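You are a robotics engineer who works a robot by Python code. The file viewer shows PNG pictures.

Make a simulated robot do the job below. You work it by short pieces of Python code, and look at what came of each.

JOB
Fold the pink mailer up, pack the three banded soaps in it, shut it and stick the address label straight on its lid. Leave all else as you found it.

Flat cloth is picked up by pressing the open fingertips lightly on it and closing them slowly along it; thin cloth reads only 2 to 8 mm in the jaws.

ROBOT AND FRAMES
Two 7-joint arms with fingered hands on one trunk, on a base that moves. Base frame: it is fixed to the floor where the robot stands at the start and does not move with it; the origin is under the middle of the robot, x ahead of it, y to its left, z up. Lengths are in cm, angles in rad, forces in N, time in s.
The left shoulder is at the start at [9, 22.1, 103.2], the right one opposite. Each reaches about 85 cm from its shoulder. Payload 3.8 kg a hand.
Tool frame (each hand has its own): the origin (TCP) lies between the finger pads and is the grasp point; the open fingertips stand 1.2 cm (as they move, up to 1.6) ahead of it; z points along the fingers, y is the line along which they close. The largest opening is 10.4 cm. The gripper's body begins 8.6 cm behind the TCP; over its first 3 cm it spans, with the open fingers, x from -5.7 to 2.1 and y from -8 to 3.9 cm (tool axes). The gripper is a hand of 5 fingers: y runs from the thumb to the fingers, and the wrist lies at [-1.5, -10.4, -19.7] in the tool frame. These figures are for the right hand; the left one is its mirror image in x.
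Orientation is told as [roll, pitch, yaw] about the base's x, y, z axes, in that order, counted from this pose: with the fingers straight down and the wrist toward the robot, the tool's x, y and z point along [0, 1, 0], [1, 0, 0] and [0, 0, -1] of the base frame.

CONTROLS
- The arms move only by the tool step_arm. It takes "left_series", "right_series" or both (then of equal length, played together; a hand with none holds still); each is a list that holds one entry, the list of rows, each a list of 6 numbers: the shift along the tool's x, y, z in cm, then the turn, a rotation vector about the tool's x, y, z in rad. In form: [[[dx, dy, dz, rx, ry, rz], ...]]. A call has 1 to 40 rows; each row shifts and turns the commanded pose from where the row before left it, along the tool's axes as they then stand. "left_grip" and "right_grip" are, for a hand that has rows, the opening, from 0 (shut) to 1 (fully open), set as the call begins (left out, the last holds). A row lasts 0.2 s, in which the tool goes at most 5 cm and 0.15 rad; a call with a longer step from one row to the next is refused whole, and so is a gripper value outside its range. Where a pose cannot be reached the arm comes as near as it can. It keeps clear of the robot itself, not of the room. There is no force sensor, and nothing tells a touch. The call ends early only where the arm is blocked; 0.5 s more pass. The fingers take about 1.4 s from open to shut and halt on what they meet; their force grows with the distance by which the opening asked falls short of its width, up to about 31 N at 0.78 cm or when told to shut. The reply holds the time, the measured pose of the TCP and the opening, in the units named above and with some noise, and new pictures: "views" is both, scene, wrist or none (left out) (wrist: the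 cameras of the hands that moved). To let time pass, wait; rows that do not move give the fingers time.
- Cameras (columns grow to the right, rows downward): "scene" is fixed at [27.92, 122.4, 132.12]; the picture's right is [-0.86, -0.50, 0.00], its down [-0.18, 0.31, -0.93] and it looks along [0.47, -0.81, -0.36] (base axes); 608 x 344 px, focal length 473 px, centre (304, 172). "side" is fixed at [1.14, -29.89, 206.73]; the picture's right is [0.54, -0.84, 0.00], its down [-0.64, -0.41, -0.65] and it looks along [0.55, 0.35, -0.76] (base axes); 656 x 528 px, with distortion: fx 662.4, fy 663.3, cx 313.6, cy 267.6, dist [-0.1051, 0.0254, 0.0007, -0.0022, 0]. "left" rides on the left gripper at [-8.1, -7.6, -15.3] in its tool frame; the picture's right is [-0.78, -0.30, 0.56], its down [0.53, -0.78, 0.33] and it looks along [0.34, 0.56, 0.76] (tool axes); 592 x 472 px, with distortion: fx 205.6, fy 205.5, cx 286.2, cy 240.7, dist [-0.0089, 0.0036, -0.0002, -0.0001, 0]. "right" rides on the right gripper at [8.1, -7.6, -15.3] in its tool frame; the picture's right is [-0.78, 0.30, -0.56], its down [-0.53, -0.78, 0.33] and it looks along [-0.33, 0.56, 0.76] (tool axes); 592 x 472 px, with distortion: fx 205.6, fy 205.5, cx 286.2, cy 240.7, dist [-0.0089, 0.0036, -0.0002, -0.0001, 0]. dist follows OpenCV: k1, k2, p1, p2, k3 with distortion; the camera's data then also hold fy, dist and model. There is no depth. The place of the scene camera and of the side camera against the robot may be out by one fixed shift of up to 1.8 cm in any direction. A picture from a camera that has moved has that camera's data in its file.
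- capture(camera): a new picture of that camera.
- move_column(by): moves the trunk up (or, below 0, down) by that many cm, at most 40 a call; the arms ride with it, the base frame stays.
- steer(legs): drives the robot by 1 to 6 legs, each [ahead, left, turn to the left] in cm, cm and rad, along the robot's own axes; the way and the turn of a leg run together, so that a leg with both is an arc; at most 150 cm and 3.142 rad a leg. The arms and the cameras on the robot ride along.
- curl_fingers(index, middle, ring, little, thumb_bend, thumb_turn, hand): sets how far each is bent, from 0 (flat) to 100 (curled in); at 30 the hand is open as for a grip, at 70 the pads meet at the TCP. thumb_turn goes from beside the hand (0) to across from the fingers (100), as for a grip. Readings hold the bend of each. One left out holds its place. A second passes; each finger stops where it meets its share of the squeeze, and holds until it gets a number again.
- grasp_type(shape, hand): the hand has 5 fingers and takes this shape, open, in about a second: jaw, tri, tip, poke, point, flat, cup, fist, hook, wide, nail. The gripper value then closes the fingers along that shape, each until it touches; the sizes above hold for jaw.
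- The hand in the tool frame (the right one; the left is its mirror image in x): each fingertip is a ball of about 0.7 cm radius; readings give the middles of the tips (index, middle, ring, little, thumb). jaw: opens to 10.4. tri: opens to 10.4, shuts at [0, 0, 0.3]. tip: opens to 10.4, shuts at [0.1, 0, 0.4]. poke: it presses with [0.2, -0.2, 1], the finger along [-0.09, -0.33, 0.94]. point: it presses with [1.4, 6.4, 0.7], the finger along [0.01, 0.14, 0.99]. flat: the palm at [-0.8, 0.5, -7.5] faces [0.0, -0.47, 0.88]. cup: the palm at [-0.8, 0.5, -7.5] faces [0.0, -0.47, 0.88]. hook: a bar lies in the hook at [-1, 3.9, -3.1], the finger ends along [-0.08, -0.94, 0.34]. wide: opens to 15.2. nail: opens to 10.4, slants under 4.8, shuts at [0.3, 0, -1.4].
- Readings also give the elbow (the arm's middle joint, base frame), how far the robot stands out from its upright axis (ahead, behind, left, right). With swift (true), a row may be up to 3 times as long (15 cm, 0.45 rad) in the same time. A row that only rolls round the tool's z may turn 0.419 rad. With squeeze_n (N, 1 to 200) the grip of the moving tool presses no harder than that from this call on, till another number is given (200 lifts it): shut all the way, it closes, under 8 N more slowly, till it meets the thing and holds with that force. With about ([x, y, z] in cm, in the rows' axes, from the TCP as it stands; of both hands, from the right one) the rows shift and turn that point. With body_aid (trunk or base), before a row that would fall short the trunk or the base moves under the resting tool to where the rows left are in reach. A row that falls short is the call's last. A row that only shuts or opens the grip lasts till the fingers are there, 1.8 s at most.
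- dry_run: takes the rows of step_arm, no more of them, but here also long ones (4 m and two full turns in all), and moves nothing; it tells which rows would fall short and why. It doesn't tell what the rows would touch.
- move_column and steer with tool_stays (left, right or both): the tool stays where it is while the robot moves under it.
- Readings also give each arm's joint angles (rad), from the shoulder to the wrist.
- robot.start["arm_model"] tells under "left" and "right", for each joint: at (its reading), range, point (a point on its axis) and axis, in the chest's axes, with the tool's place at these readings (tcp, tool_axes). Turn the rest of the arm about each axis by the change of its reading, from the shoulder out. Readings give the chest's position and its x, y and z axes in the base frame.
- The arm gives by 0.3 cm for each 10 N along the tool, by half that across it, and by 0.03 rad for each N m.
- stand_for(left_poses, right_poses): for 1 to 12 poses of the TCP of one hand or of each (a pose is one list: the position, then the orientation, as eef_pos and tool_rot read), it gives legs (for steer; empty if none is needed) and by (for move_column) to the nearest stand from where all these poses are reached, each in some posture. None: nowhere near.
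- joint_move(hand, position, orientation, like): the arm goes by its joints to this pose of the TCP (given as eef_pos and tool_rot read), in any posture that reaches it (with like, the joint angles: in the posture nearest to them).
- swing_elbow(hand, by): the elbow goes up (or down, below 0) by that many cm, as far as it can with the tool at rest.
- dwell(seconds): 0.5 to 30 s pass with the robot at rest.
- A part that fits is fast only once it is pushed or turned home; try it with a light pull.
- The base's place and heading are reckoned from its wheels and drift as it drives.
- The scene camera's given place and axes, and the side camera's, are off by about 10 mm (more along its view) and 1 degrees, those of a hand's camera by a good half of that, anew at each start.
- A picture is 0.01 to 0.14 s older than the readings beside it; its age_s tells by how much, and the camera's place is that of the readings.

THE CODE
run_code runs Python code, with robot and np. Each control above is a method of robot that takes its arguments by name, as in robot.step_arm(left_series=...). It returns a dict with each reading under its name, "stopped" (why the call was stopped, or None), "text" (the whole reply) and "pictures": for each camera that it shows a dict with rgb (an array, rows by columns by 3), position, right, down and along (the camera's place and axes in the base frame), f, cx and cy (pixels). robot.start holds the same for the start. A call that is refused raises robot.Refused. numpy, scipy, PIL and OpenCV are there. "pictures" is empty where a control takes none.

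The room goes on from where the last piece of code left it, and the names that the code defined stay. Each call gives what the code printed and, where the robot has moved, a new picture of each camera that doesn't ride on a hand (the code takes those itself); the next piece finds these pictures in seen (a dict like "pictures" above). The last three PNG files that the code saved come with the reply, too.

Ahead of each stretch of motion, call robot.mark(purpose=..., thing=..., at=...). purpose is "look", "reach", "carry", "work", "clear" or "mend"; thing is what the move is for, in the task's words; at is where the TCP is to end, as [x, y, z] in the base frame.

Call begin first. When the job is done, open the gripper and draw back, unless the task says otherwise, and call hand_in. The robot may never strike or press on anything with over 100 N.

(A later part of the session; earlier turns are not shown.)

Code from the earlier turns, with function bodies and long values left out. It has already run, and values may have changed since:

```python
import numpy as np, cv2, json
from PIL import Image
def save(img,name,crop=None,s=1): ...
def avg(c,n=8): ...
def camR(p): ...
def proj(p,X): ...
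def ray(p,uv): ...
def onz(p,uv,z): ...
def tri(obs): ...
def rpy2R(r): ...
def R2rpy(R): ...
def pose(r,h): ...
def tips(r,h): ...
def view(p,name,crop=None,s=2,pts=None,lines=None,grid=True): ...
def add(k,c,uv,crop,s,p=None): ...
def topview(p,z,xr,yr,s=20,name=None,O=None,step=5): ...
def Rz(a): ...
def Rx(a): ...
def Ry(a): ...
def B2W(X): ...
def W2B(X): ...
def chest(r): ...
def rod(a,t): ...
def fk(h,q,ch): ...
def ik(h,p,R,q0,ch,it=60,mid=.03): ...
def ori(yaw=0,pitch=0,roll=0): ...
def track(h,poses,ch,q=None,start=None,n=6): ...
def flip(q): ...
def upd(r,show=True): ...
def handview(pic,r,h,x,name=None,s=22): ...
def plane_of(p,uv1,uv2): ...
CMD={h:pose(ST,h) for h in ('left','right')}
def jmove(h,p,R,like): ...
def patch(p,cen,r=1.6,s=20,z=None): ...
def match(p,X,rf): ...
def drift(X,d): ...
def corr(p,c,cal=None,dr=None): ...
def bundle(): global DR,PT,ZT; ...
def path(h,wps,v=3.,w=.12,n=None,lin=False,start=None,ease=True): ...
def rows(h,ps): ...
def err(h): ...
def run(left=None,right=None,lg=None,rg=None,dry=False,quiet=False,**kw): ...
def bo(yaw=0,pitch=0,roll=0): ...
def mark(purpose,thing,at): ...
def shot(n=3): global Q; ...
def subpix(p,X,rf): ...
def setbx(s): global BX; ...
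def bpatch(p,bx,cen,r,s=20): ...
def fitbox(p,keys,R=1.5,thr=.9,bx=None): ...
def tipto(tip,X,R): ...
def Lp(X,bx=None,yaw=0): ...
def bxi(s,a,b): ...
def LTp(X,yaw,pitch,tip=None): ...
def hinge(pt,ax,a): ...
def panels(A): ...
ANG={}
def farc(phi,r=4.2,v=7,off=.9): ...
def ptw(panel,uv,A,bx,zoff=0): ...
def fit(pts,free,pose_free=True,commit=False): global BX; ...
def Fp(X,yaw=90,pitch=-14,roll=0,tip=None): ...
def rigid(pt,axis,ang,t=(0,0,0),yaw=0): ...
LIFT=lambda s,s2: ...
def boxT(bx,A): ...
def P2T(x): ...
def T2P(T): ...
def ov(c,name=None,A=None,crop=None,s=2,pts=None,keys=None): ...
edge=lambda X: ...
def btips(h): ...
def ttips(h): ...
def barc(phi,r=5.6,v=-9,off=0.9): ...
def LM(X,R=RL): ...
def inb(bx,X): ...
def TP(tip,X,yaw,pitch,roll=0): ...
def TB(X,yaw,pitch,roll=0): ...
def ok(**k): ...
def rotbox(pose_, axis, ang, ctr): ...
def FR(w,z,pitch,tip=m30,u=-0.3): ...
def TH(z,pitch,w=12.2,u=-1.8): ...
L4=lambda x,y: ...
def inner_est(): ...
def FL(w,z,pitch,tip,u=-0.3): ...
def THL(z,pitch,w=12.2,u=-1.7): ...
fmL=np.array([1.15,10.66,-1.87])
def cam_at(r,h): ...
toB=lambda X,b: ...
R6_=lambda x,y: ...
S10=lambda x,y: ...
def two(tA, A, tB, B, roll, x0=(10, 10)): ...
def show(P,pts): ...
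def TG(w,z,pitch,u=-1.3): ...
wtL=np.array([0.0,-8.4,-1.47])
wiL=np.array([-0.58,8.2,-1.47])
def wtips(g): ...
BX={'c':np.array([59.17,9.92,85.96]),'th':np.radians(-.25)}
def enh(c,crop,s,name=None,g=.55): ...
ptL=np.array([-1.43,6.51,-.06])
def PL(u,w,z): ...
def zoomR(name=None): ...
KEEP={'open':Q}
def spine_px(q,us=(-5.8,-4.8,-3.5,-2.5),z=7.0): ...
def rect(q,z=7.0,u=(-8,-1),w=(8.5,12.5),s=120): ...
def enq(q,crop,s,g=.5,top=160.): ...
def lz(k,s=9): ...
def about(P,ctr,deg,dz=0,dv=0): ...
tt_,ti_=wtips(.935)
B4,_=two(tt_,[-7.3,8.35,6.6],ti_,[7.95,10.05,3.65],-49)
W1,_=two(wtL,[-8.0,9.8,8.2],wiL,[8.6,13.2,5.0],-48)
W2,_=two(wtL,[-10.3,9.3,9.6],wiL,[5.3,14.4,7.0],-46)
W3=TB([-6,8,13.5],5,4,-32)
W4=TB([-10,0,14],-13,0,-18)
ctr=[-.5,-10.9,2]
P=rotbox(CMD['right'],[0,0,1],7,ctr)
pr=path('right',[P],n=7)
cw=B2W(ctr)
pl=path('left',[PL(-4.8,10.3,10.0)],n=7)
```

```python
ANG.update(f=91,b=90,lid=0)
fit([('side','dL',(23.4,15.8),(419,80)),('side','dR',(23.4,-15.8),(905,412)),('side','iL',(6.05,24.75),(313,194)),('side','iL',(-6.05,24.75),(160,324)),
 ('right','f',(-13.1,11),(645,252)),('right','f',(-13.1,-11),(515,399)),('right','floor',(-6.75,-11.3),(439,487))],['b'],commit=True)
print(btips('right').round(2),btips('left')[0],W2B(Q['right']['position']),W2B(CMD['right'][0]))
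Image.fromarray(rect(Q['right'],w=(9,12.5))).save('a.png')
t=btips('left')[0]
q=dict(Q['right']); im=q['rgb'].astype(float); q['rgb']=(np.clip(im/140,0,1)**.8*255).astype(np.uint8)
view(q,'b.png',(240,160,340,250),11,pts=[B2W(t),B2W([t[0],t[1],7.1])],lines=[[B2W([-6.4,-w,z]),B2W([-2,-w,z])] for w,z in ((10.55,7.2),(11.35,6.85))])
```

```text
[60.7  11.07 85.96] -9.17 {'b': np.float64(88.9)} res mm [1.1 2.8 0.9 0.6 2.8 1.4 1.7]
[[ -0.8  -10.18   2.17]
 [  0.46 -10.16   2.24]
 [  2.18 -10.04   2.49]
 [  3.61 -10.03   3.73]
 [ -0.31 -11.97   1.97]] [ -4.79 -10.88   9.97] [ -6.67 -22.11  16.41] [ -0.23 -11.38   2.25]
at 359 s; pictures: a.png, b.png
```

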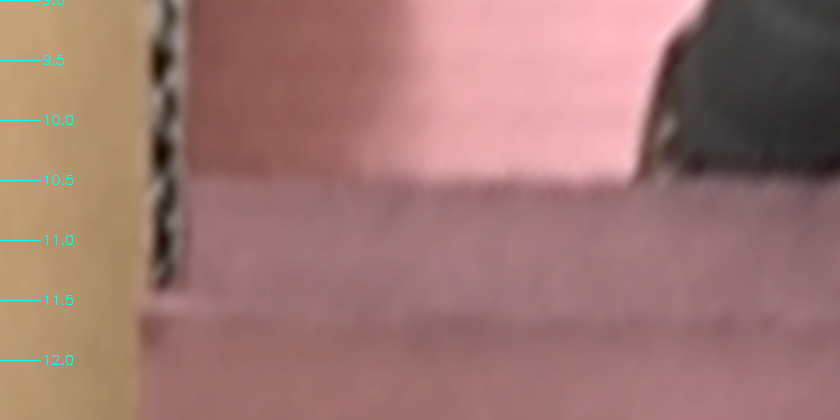

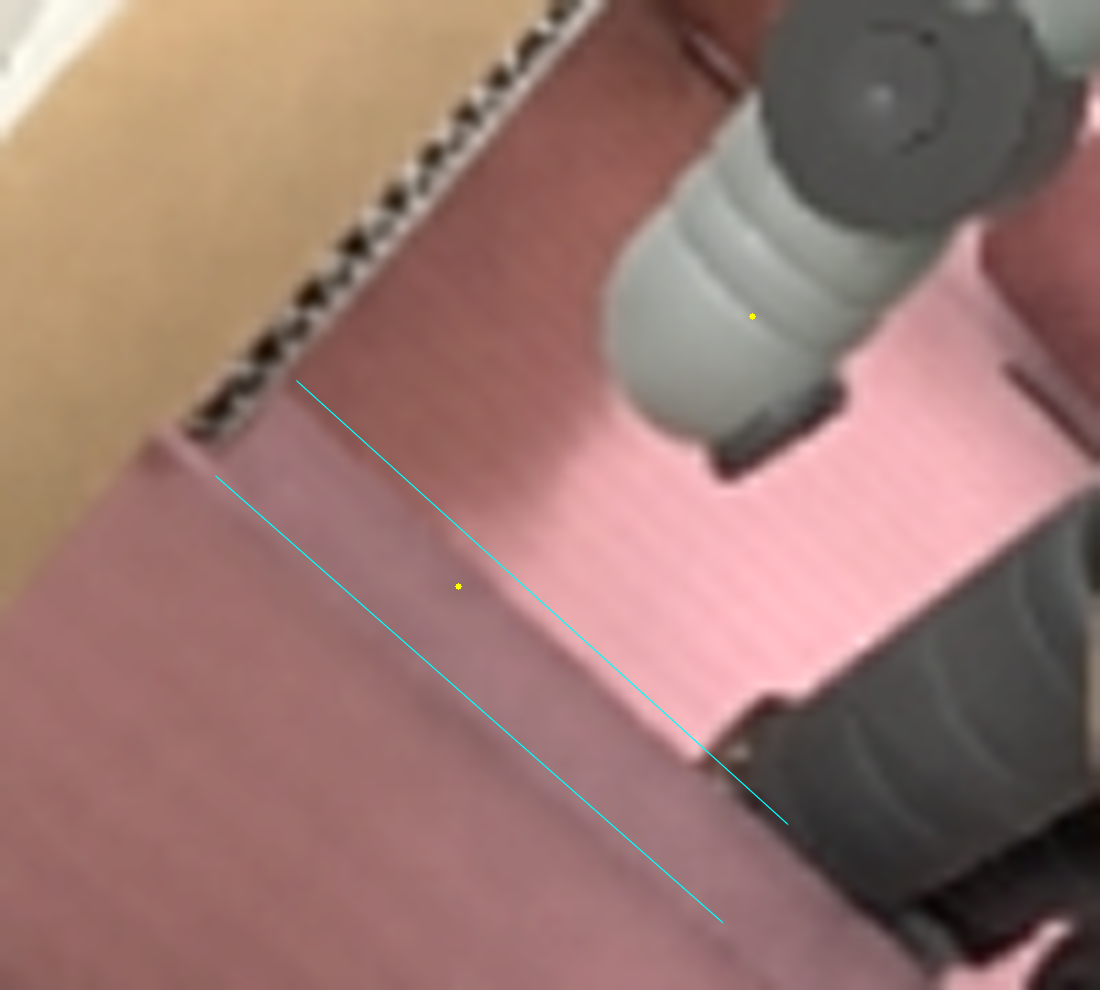

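```python
def PL(u,w,z): return TP(ptL,[u,-w,z],-12,0,-12)
pl=path('left',[PL(-4.6,10.88,8.1)],n=3,ease=False); pl+=path('left',[PL(-4.6,10.5,5.5)],n=7,ease=False,start=pl[-1])
if ok(left=pl):
    mark('work','pink mailer',pl[-1][0]); r=run(left=pl)
    print(btips('left').round(2)[0],btips('right').round(2)[[0,1,4]],r['right_finger_gap'])
    KEEP['q1']=shot(12)
    r=run(right=[CMD['right']]*4,squeeze_n=9)
    print(btips('left').round(2)[0],btips('right').round(2)[[0,1,4]],r['right_finger_gap'])
    KEEP['q2']=shot(12)
    Image.fromarray(np.concatenate([enq(KEEP[k]['scene'],(388,140,450,178),14,.7,130) for k in('h','q1','q2')],0)).save('a.png')
    Image.fromarray(np.concatenate([rect(KEEP[k]['right'],w=(9.5,12.6)) for k in('h','q1','q2')],0)).save('b.png')
```

```text
every row is in reach
left fingertips at the last pose, as now bent (base frame): [[54.2, 1.7, 91.3], [49.0, 7.4, 96.4], [49.3, 9.0, 96.7], [49.8, 10.2, 96.8], [51.3, 3.0, 94.1]]
left t 361.6 box [-10.66  -8.06   6.28] err [-0.03 -0.27  1.14] [-2.08 -2.57 -0.4 ] gap 0.02 bend [26.0, 100.0, 100.0, 100.0, 98.0, 87.0]
["left joints allow a turn about the tool's z of: [3.84, -1.047]"]
[ -4.65 -11.13   7.19] [[ -0.84 -10.38   2.19]
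 [  0.34 -10.34   2.29]
 [ -0.21 -12.04   1.88]] 0.74
right t 362.6 box [ -0.42 -11.32   2.19] err [-0.18  0.09 -0.06] [-0.21  0.17 -0.09] gap 0.9 bend [67.0, 69.0, 68.0, 70.0, 68.0, 100.0]
["right joints allow a turn about the tool's z of: [3.665, -2.094]"]
[ -4.83 -10.45   6.99] [[ -1.29 -10.39   1.95]
 [  0.53 -10.09   2.14]
 [ -0.22 -12.23   1.87]] 0.9
at 363 s; pictures: scene, side, a.png, b.png
```

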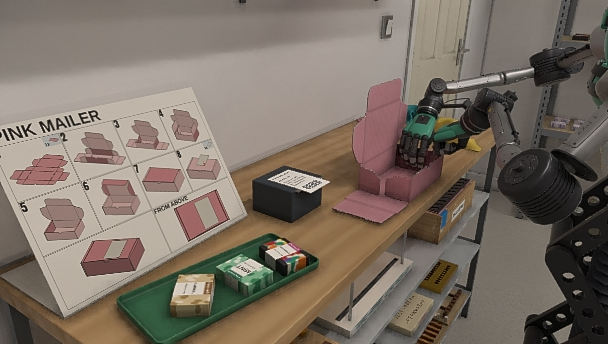

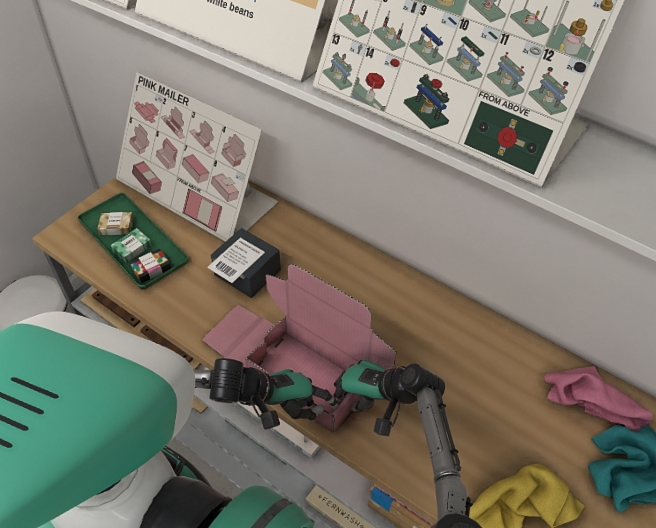

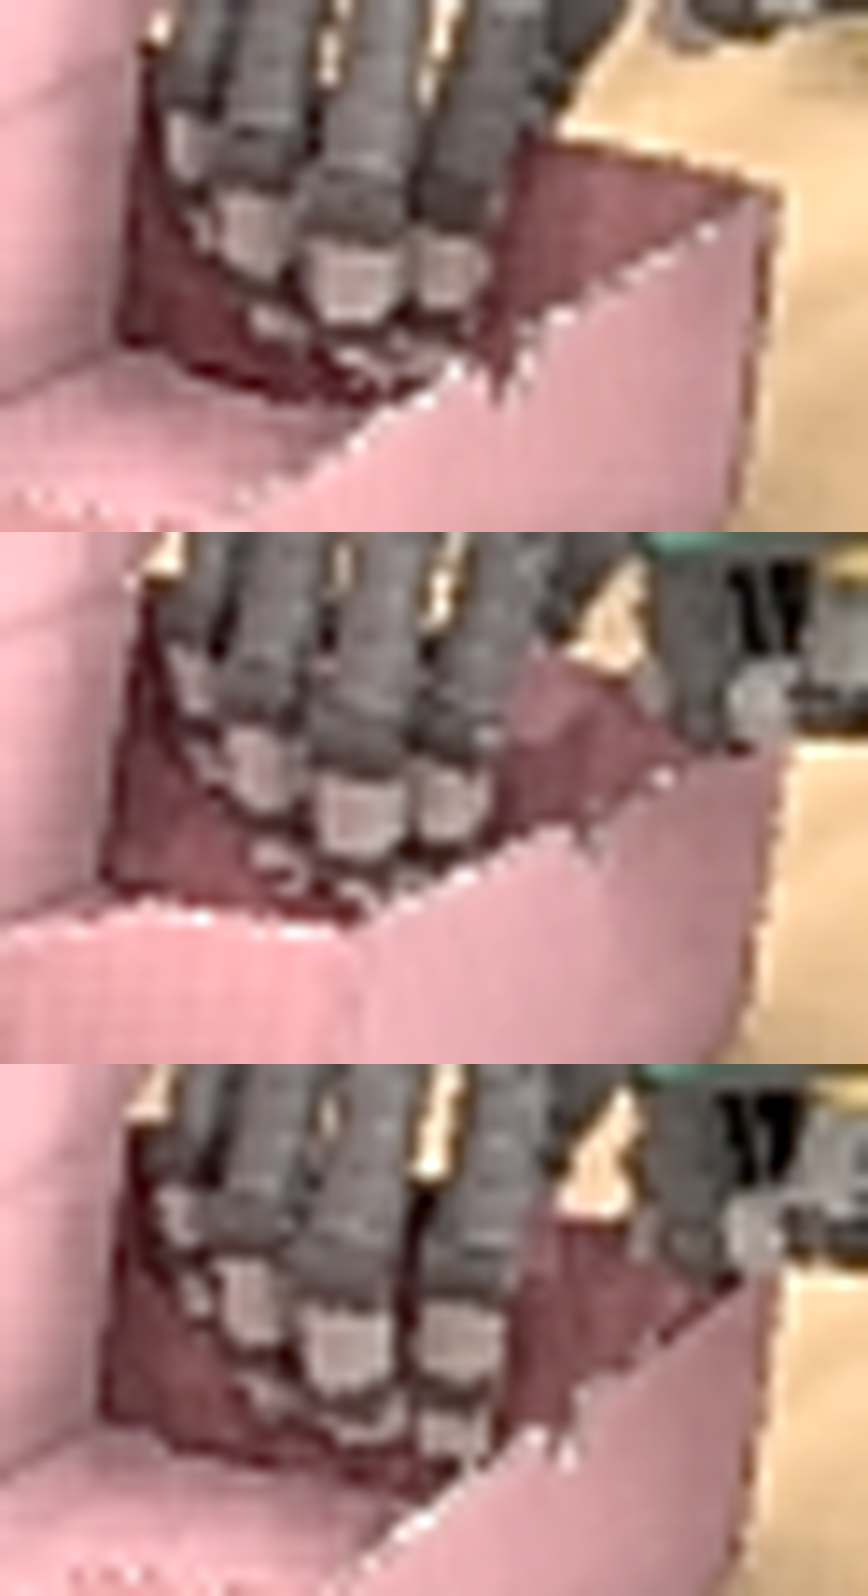

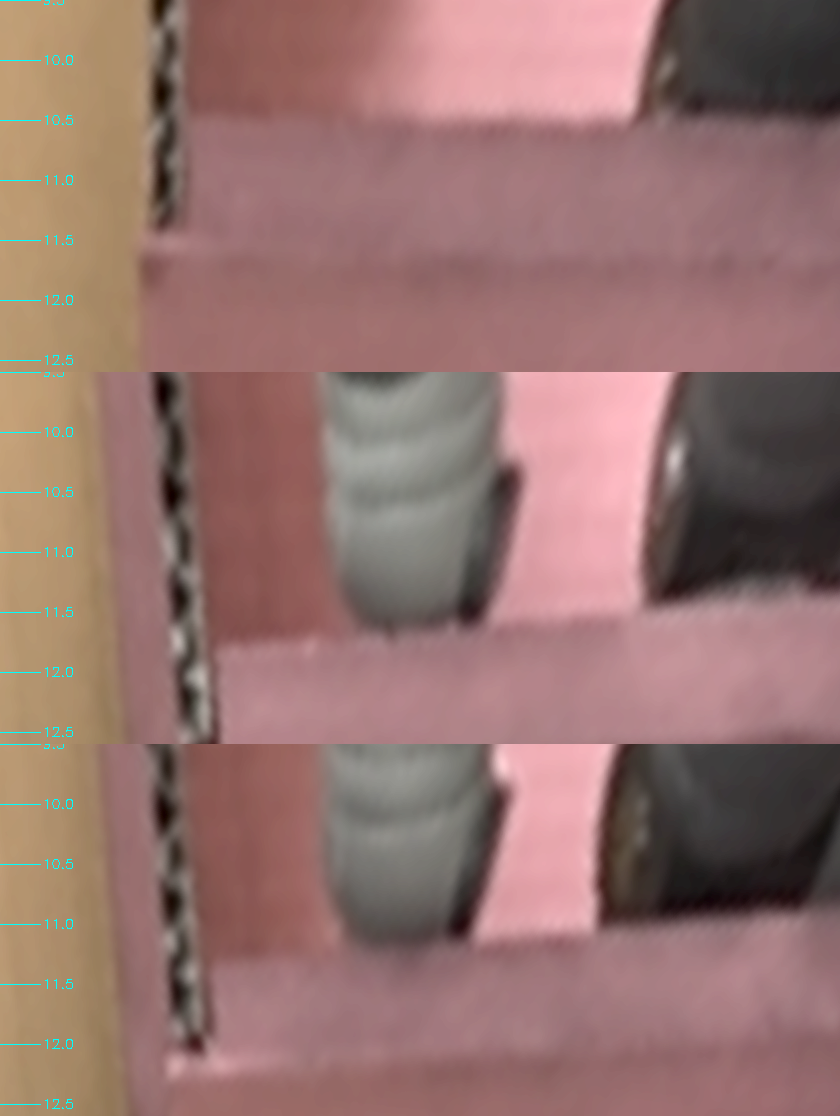

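```python
pl=path('left',[PL(-4.7,10.4,8.9)],n=5,ease=False)
mark('clear','pink mailer',pl[-1][0]); r=run(left=pl)
print(btips('left').round(2)[0],btips('right').round(2),r['right_finger_gap'])
KEEP['q3']=shot(12)
Image.fromarray(np.concatenate([enq(KEEP[k]['scene'],(388,140,450,178),14,.7,130) for k in('h','q2','q3')],0)).save('a.png')
Image.fromarray(np.concatenate([rect(KEEP[k]['right'],w=(9.5,12.6)) for k in('h','q2','q3')],0)).save('b.png')
```

```text
left t 364.0 box [-10.89  -7.63   8.49] err [-0.1   0.08 -0.05] [0.12 0.08 0.2 ] gap 9.6 bend [29.0, 100.0, 100.0, 100.0, 98.0, 87.0]
["left joints allow a turn about the tool's z of: [3.84, -0.873]"]
[ -5.07 -10.28   8.82] [[ -1.3  -10.24   1.95]
 [  0.59 -10.1    2.04]
 [  2.25  -9.97   2.38]
 [  3.75  -9.9    3.51]
 [ -0.31 -12.18   1.79]] 0.73
at 364 s; pictures: scene, side, a.png, b.png
```

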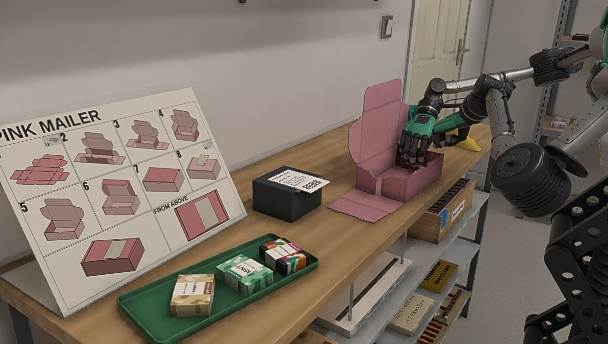

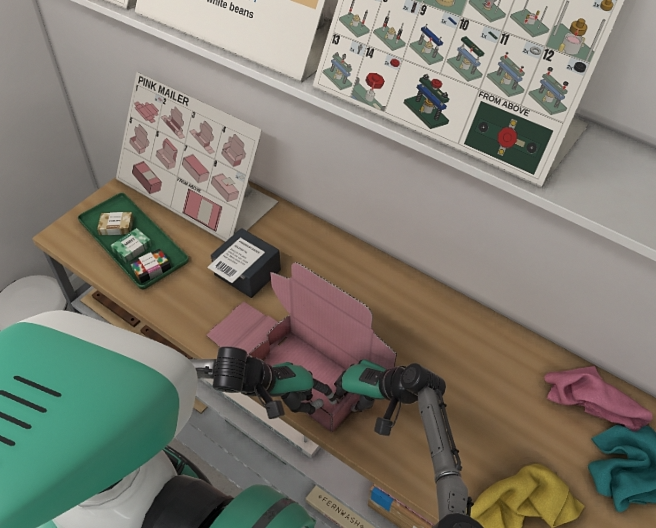

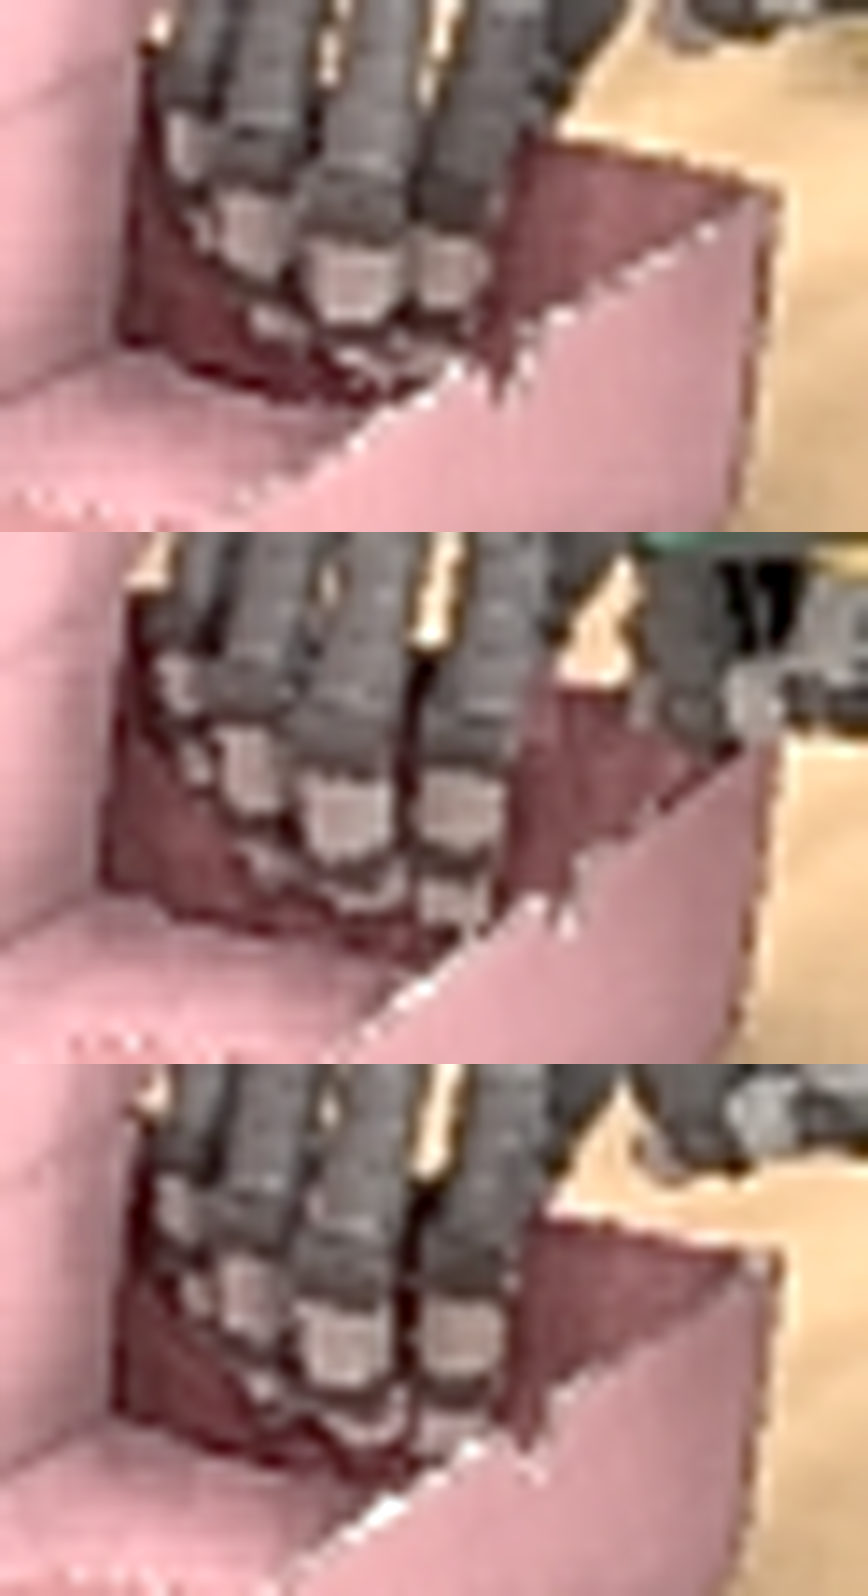

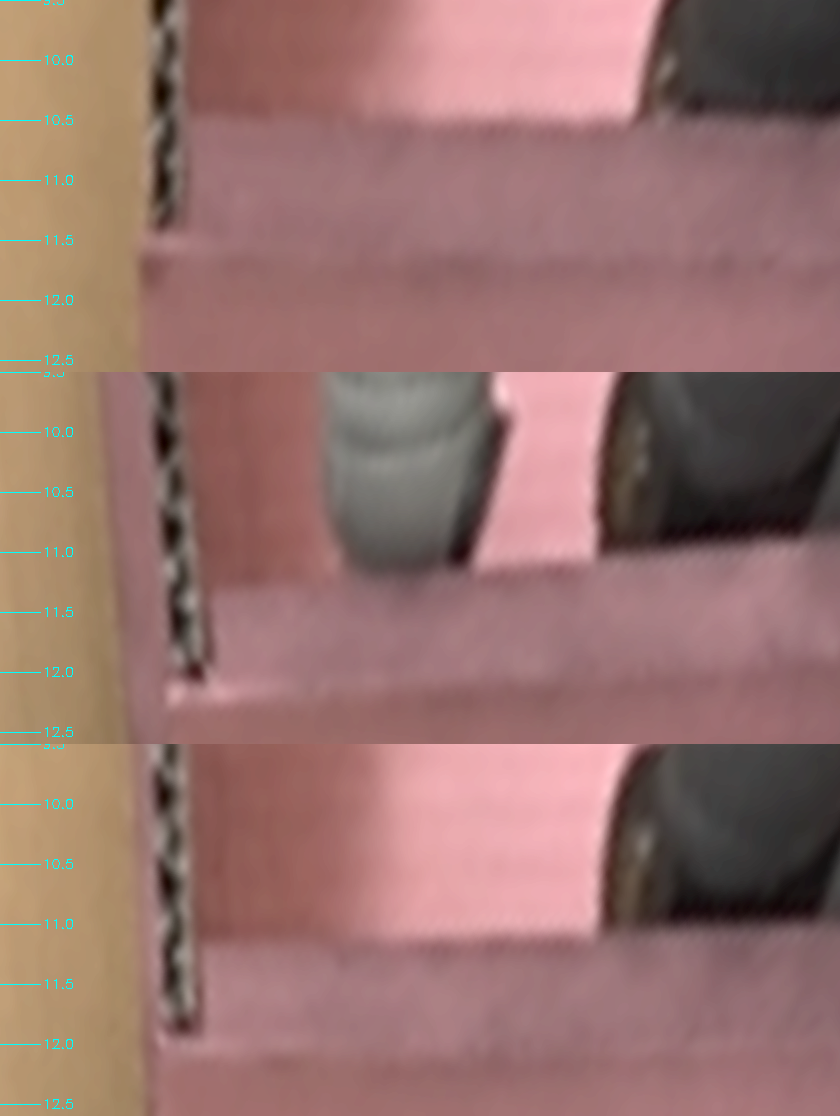

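```python
pl=path('left',[PL(-4.6,11.5,7.8)],n=3,ease=False); pl+=[pl[-1]]+path('left',[PL(-4.6,11.05,5.2)],n=6,ease=False,start=pl[-1])
if ok(left=pl):
    mark('work','pink mailer',pl[-1][0]); r=run(left=pl)
    print(btips('left').round(2)[0],btips('right').round(2)[[0,1,4]],r['right_finger_gap'])
    KEEP['q4']=shot(12)
    Image.fromarray(np.concatenate([enq(KEEP[k]['scene'],(388,140,450,178),14,.7,130) for k in('q3','q4')],0)).save('a.png')
    Image.fromarray(np.concatenate([rect(KEEP[k]['right'],w=(9.5,12.8)) for k in('q3','q4')],0)).save('b.png')
```

```text
every row is in reach
left fingertips at the last pose, as now bent (base frame): [[54.1, 1.1, 91.0], [48.9, 6.9, 96.1], [49.2, 8.5, 96.4], [49.7, 9.6, 96.6], [51.2, 2.4, 93.8]]
left t 366.5 box [-10.71  -8.82   5.26] err [-0.11 -0.47  0.42] [-0.89 -1.07 -0.6 ] gap 0.01 bend [25.0, 100.0, 100.0, 100.0, 98.0, 87.0]
["left joints allow a turn about the tool's z of: [3.84, -1.047]"]
[ -4.6  -11.86   5.93] [[ -1.41  -9.91   2.18]
 [  0.47  -9.83   2.17]
 [ -0.57 -11.87   2.06]] 0.73
at 366 s; pictures: scene, side, a.png, b.png
```

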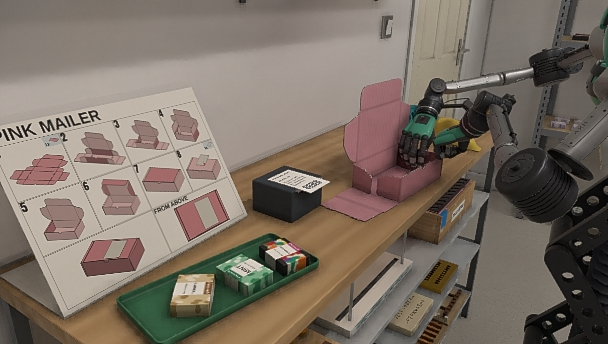

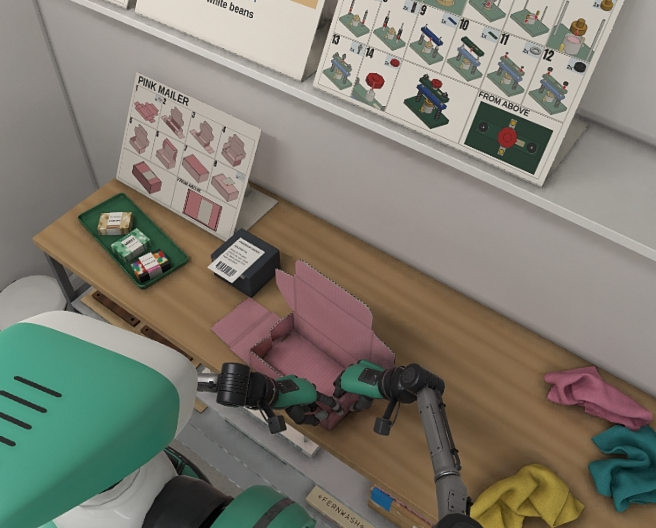

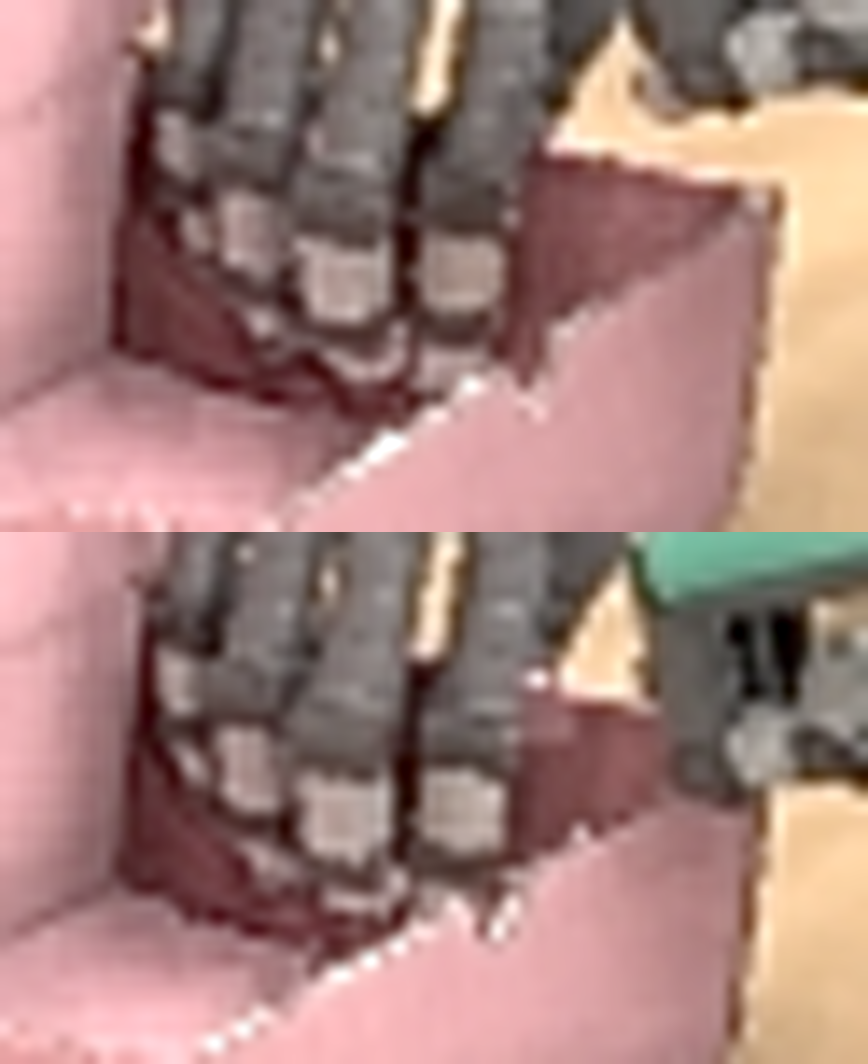

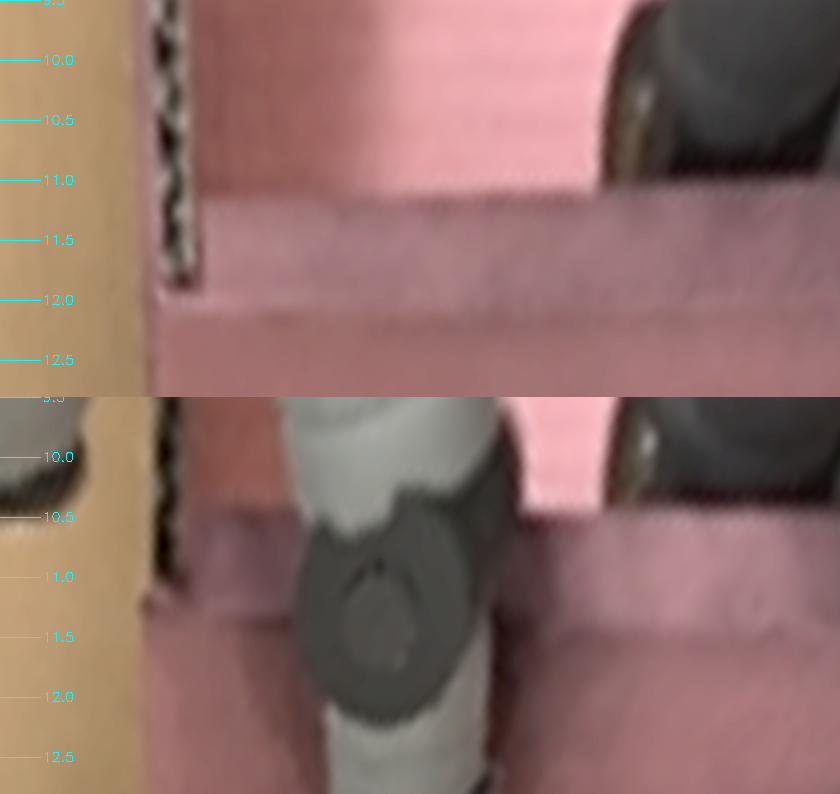

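```python
pl=path('left',[PL(-4.7,12.3,6.3),PL(-4.8,12.1,8.6),PL(-4.9,10.5,10.5)],v=1.2)
mark('clear','pink mailer',pl[-1][0]); r=run(left=pl)
KEEP['q5']=shot(8)
r=run(right=[CMD['right']]*6,rg=.16,squeeze_n=200)
print(btips('right').round(2),r['right_finger_gap'])
KEEP['q6']=shot(12)
Image.fromarray(np.concatenate([enq(KEEP[k]['scene'],(388,140,450,178),14,.7,130) for k in('q5','q6')],0)).save('a.png')
Image.fromarray(np.concatenate([rect(KEEP[k]['right'],w=(9.5,12.8)) for k in('q5','q6')],0)).save('b.png'); ov('side','c.png',keys=[])
```

```text
left t 368.3 box [-11.15  -7.93  10.08] err [-0.19 -0.11 -0.06] [0.12 0.08 0.15] gap 0.01 bend [29.0, 100.0, 100.0, 100.0, 98.0, 87.0]
["left joints allow a turn about the tool's z of: [3.84, -0.873]"]
right t 370.7 box [ -0.31 -11.26   2.27] err [-0.06  0.13  0.02] [ 0.03  0.28 -0.02] gap 2.35 bend [61.0, 61.0, 61.0, 61.0, 61.0, 100.0]
["right joints allow a turn about the tool's z of: [1.92, -2.094]"]
[[ -1.24  -9.46   2.15]
 [  0.53  -9.22   2.12]
 [  2.16  -8.92   2.59]
 [  3.5   -8.68   3.63]
 [ -0.02 -13.09   1.7 ]] 2.35
at 371 s; pictures: scene, side, a.png, b.png, c.png
```

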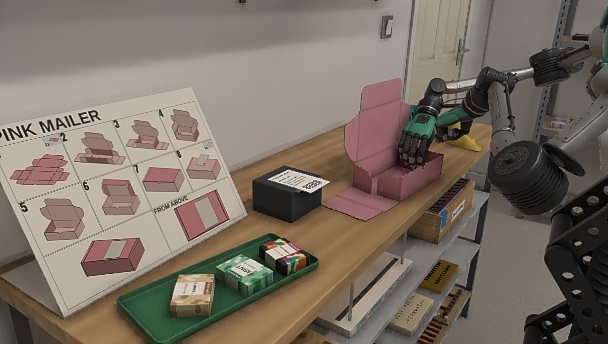

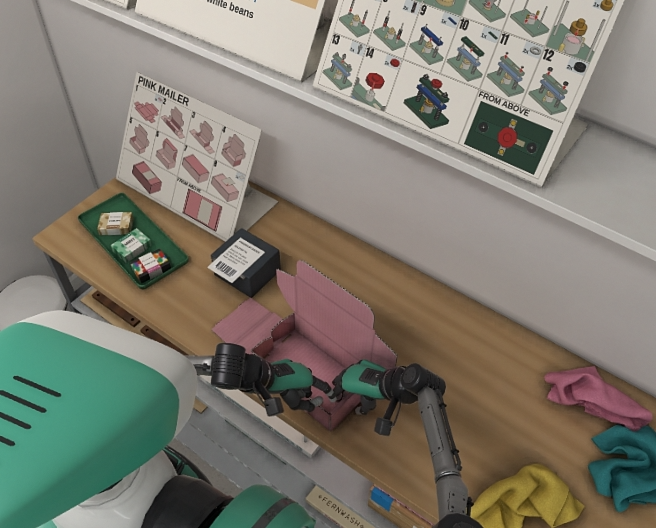

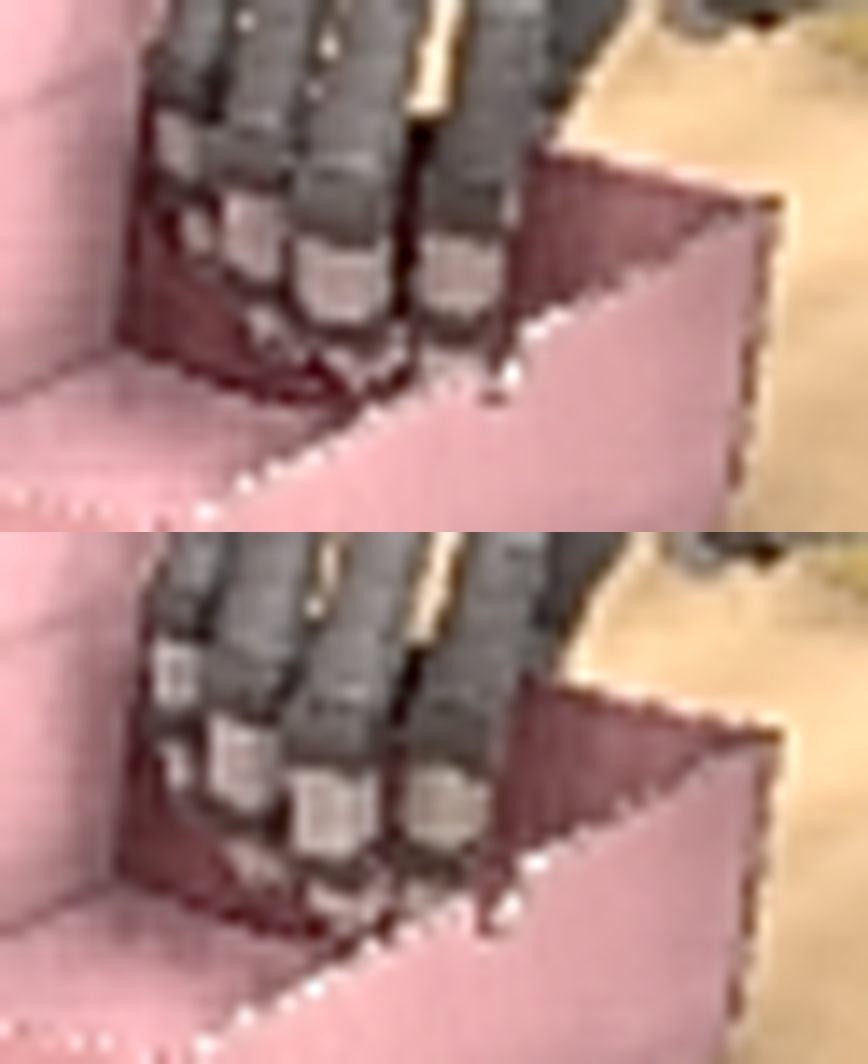

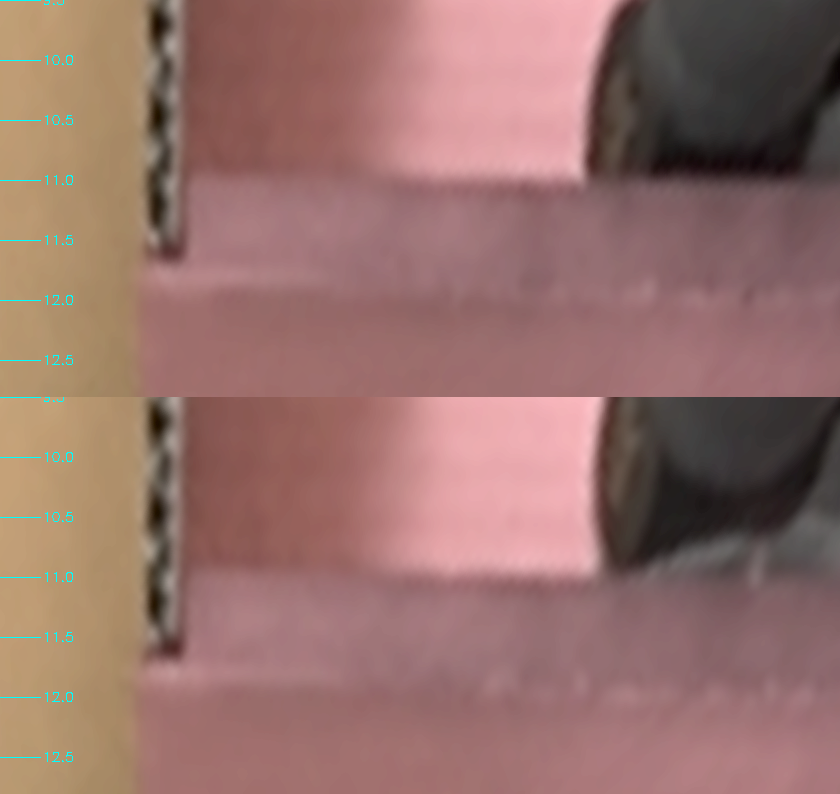

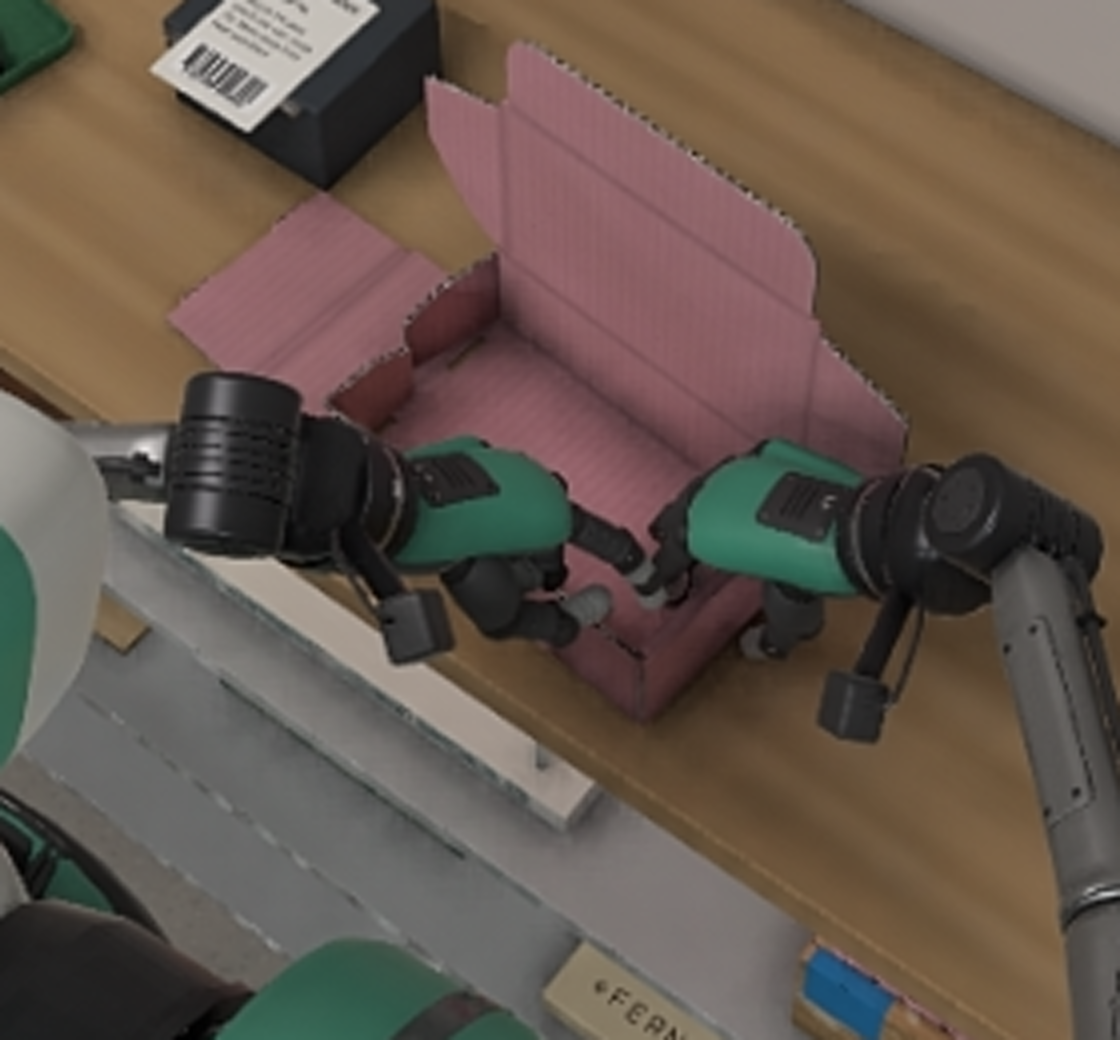

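```python
ANG.update(f=91,b=90)
fit([('side','dL',(23.4,15.8),(426,77)),('side','dR',(23.4,-15.8),(908,417)),('side','iL',(6.05,24.75),(323,190)),('side','iL',(-6.05,24.75),(168,319)),('side','f',(-13.1,-11),(641,657)),('side','floor',(-6.75,-11.3),(645,723)),('side','floor',(3.5,10.67),(466,352))],['b'],commit=True)
BXn={'c':np.array([59.0,7.0,85.96]),'th':np.radians(-2)}
def inframe(bx,f):
    global BX
    o=BX; BX=bx
    try: return f()
    finally: BX=o
print(W2B(CMD['right'][0]),W2B(CMD['left'][0]))
Rg=TB([-6.62,-1.0,4.0],0,-6,10)
R1=TB([-.8,-11.1,9.8],86,-6,2); R2=TB([-4,-7,11.5],45,-6,6); R3=TB([-6.62,-1.3,8.8],2,-6,10)
pr=path('right',[R1],v=2.4); pr+=path('right',[R2,R3],v=2.4,w=.13,start=pr[-1],ease=False); pr+=path('right',[Rg],n=4,start=pr[-1])
Lh=inframe(BXn,lambda:FL(31.5,3.0,12,fmL,u=-2.0))
L1=TB([-11,0,13],-20,0,-10); L2=TB([-8,22,13],-60,6,-3)
pl=path('left',[L1,L2,Lh],v=3.4,w=.13)
print(len(pr),len(pl),Lh[0]); ok(left=pl,right=pr)
```

```text
[60.98 10.95 85.96] -9.85 {'b': np.float64(89.3)} res mm [0.8 1.5 0.5 0.3 1.3 1.2 0.5]
[ -0.38 -11.31   2.25] [-11.18  -7.85  10.14]
21 16 [57.33 49.4  89.35]
every row is in reach
left fingertips at the last pose, as now bent (base frame): [[55.7, 43.3, 88.0], [58.3, 48.9, 95.1], [59.8, 49.0, 95.7], [61.0, 48.9, 96.1], [55.4, 46.0, 91.4]]
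right fingertips at the last pose, as now bent (base frame): [[56.2, 11.5, 90.0], [56.0, 9.9, 89.7], [55.8, 8.2, 89.8], [55.6, 6.6, 90.7], [52.3, 11.6, 89.6]]
at 371 s; pictures: scene, side
```

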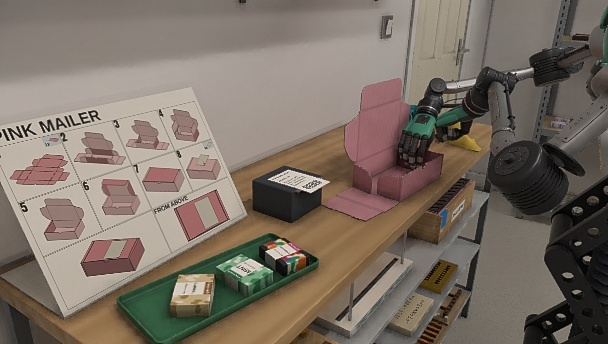

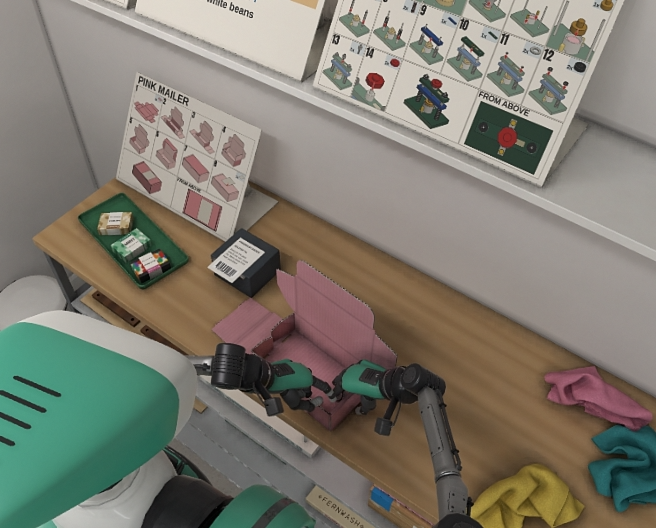

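```python
mark('reach','pink mailer',Rg[0]); r=run(left=pl,right=pr,rg=.25)
print(btips('right').round(2))
shot(3); ov('side','a.png',keys=['f','iL']); ov('right','b.png',keys=[]); ov('left','c.png',keys=[])
```

```text
left t 376.0 box [-10.29  37.28   3.3 ] err [-0.11  0.04 -0.09] [0.03 0.05 0.17] gap 0.01 bend [29.0, 100.0, 100.0, 100.0, 98.0, 87.0]
right t 376.0 box [-6.56 -1.01  4.15] err [ 0.05 -0.02  0.15] [ 0.19 -0.05 -0.04] gap 3.64 bend [55.0, 56.0, 55.0, 56.0, 56.0, 100.0]
["left joints allow a turn about the tool's z of: [1.745, -3.142]", "right joints allow a turn about the tool's z of: [0.873, -1.396]"]
[[-3.95 -0.36  4.16]
 [-3.92 -1.96  3.86]
 [-3.74 -3.81  3.96]
 [-3.7  -5.33  4.9 ]
 [-9.28 -0.95  3.6 ]]
at 376 s; pictures: scene, side, a.png, b.png, c.png
```

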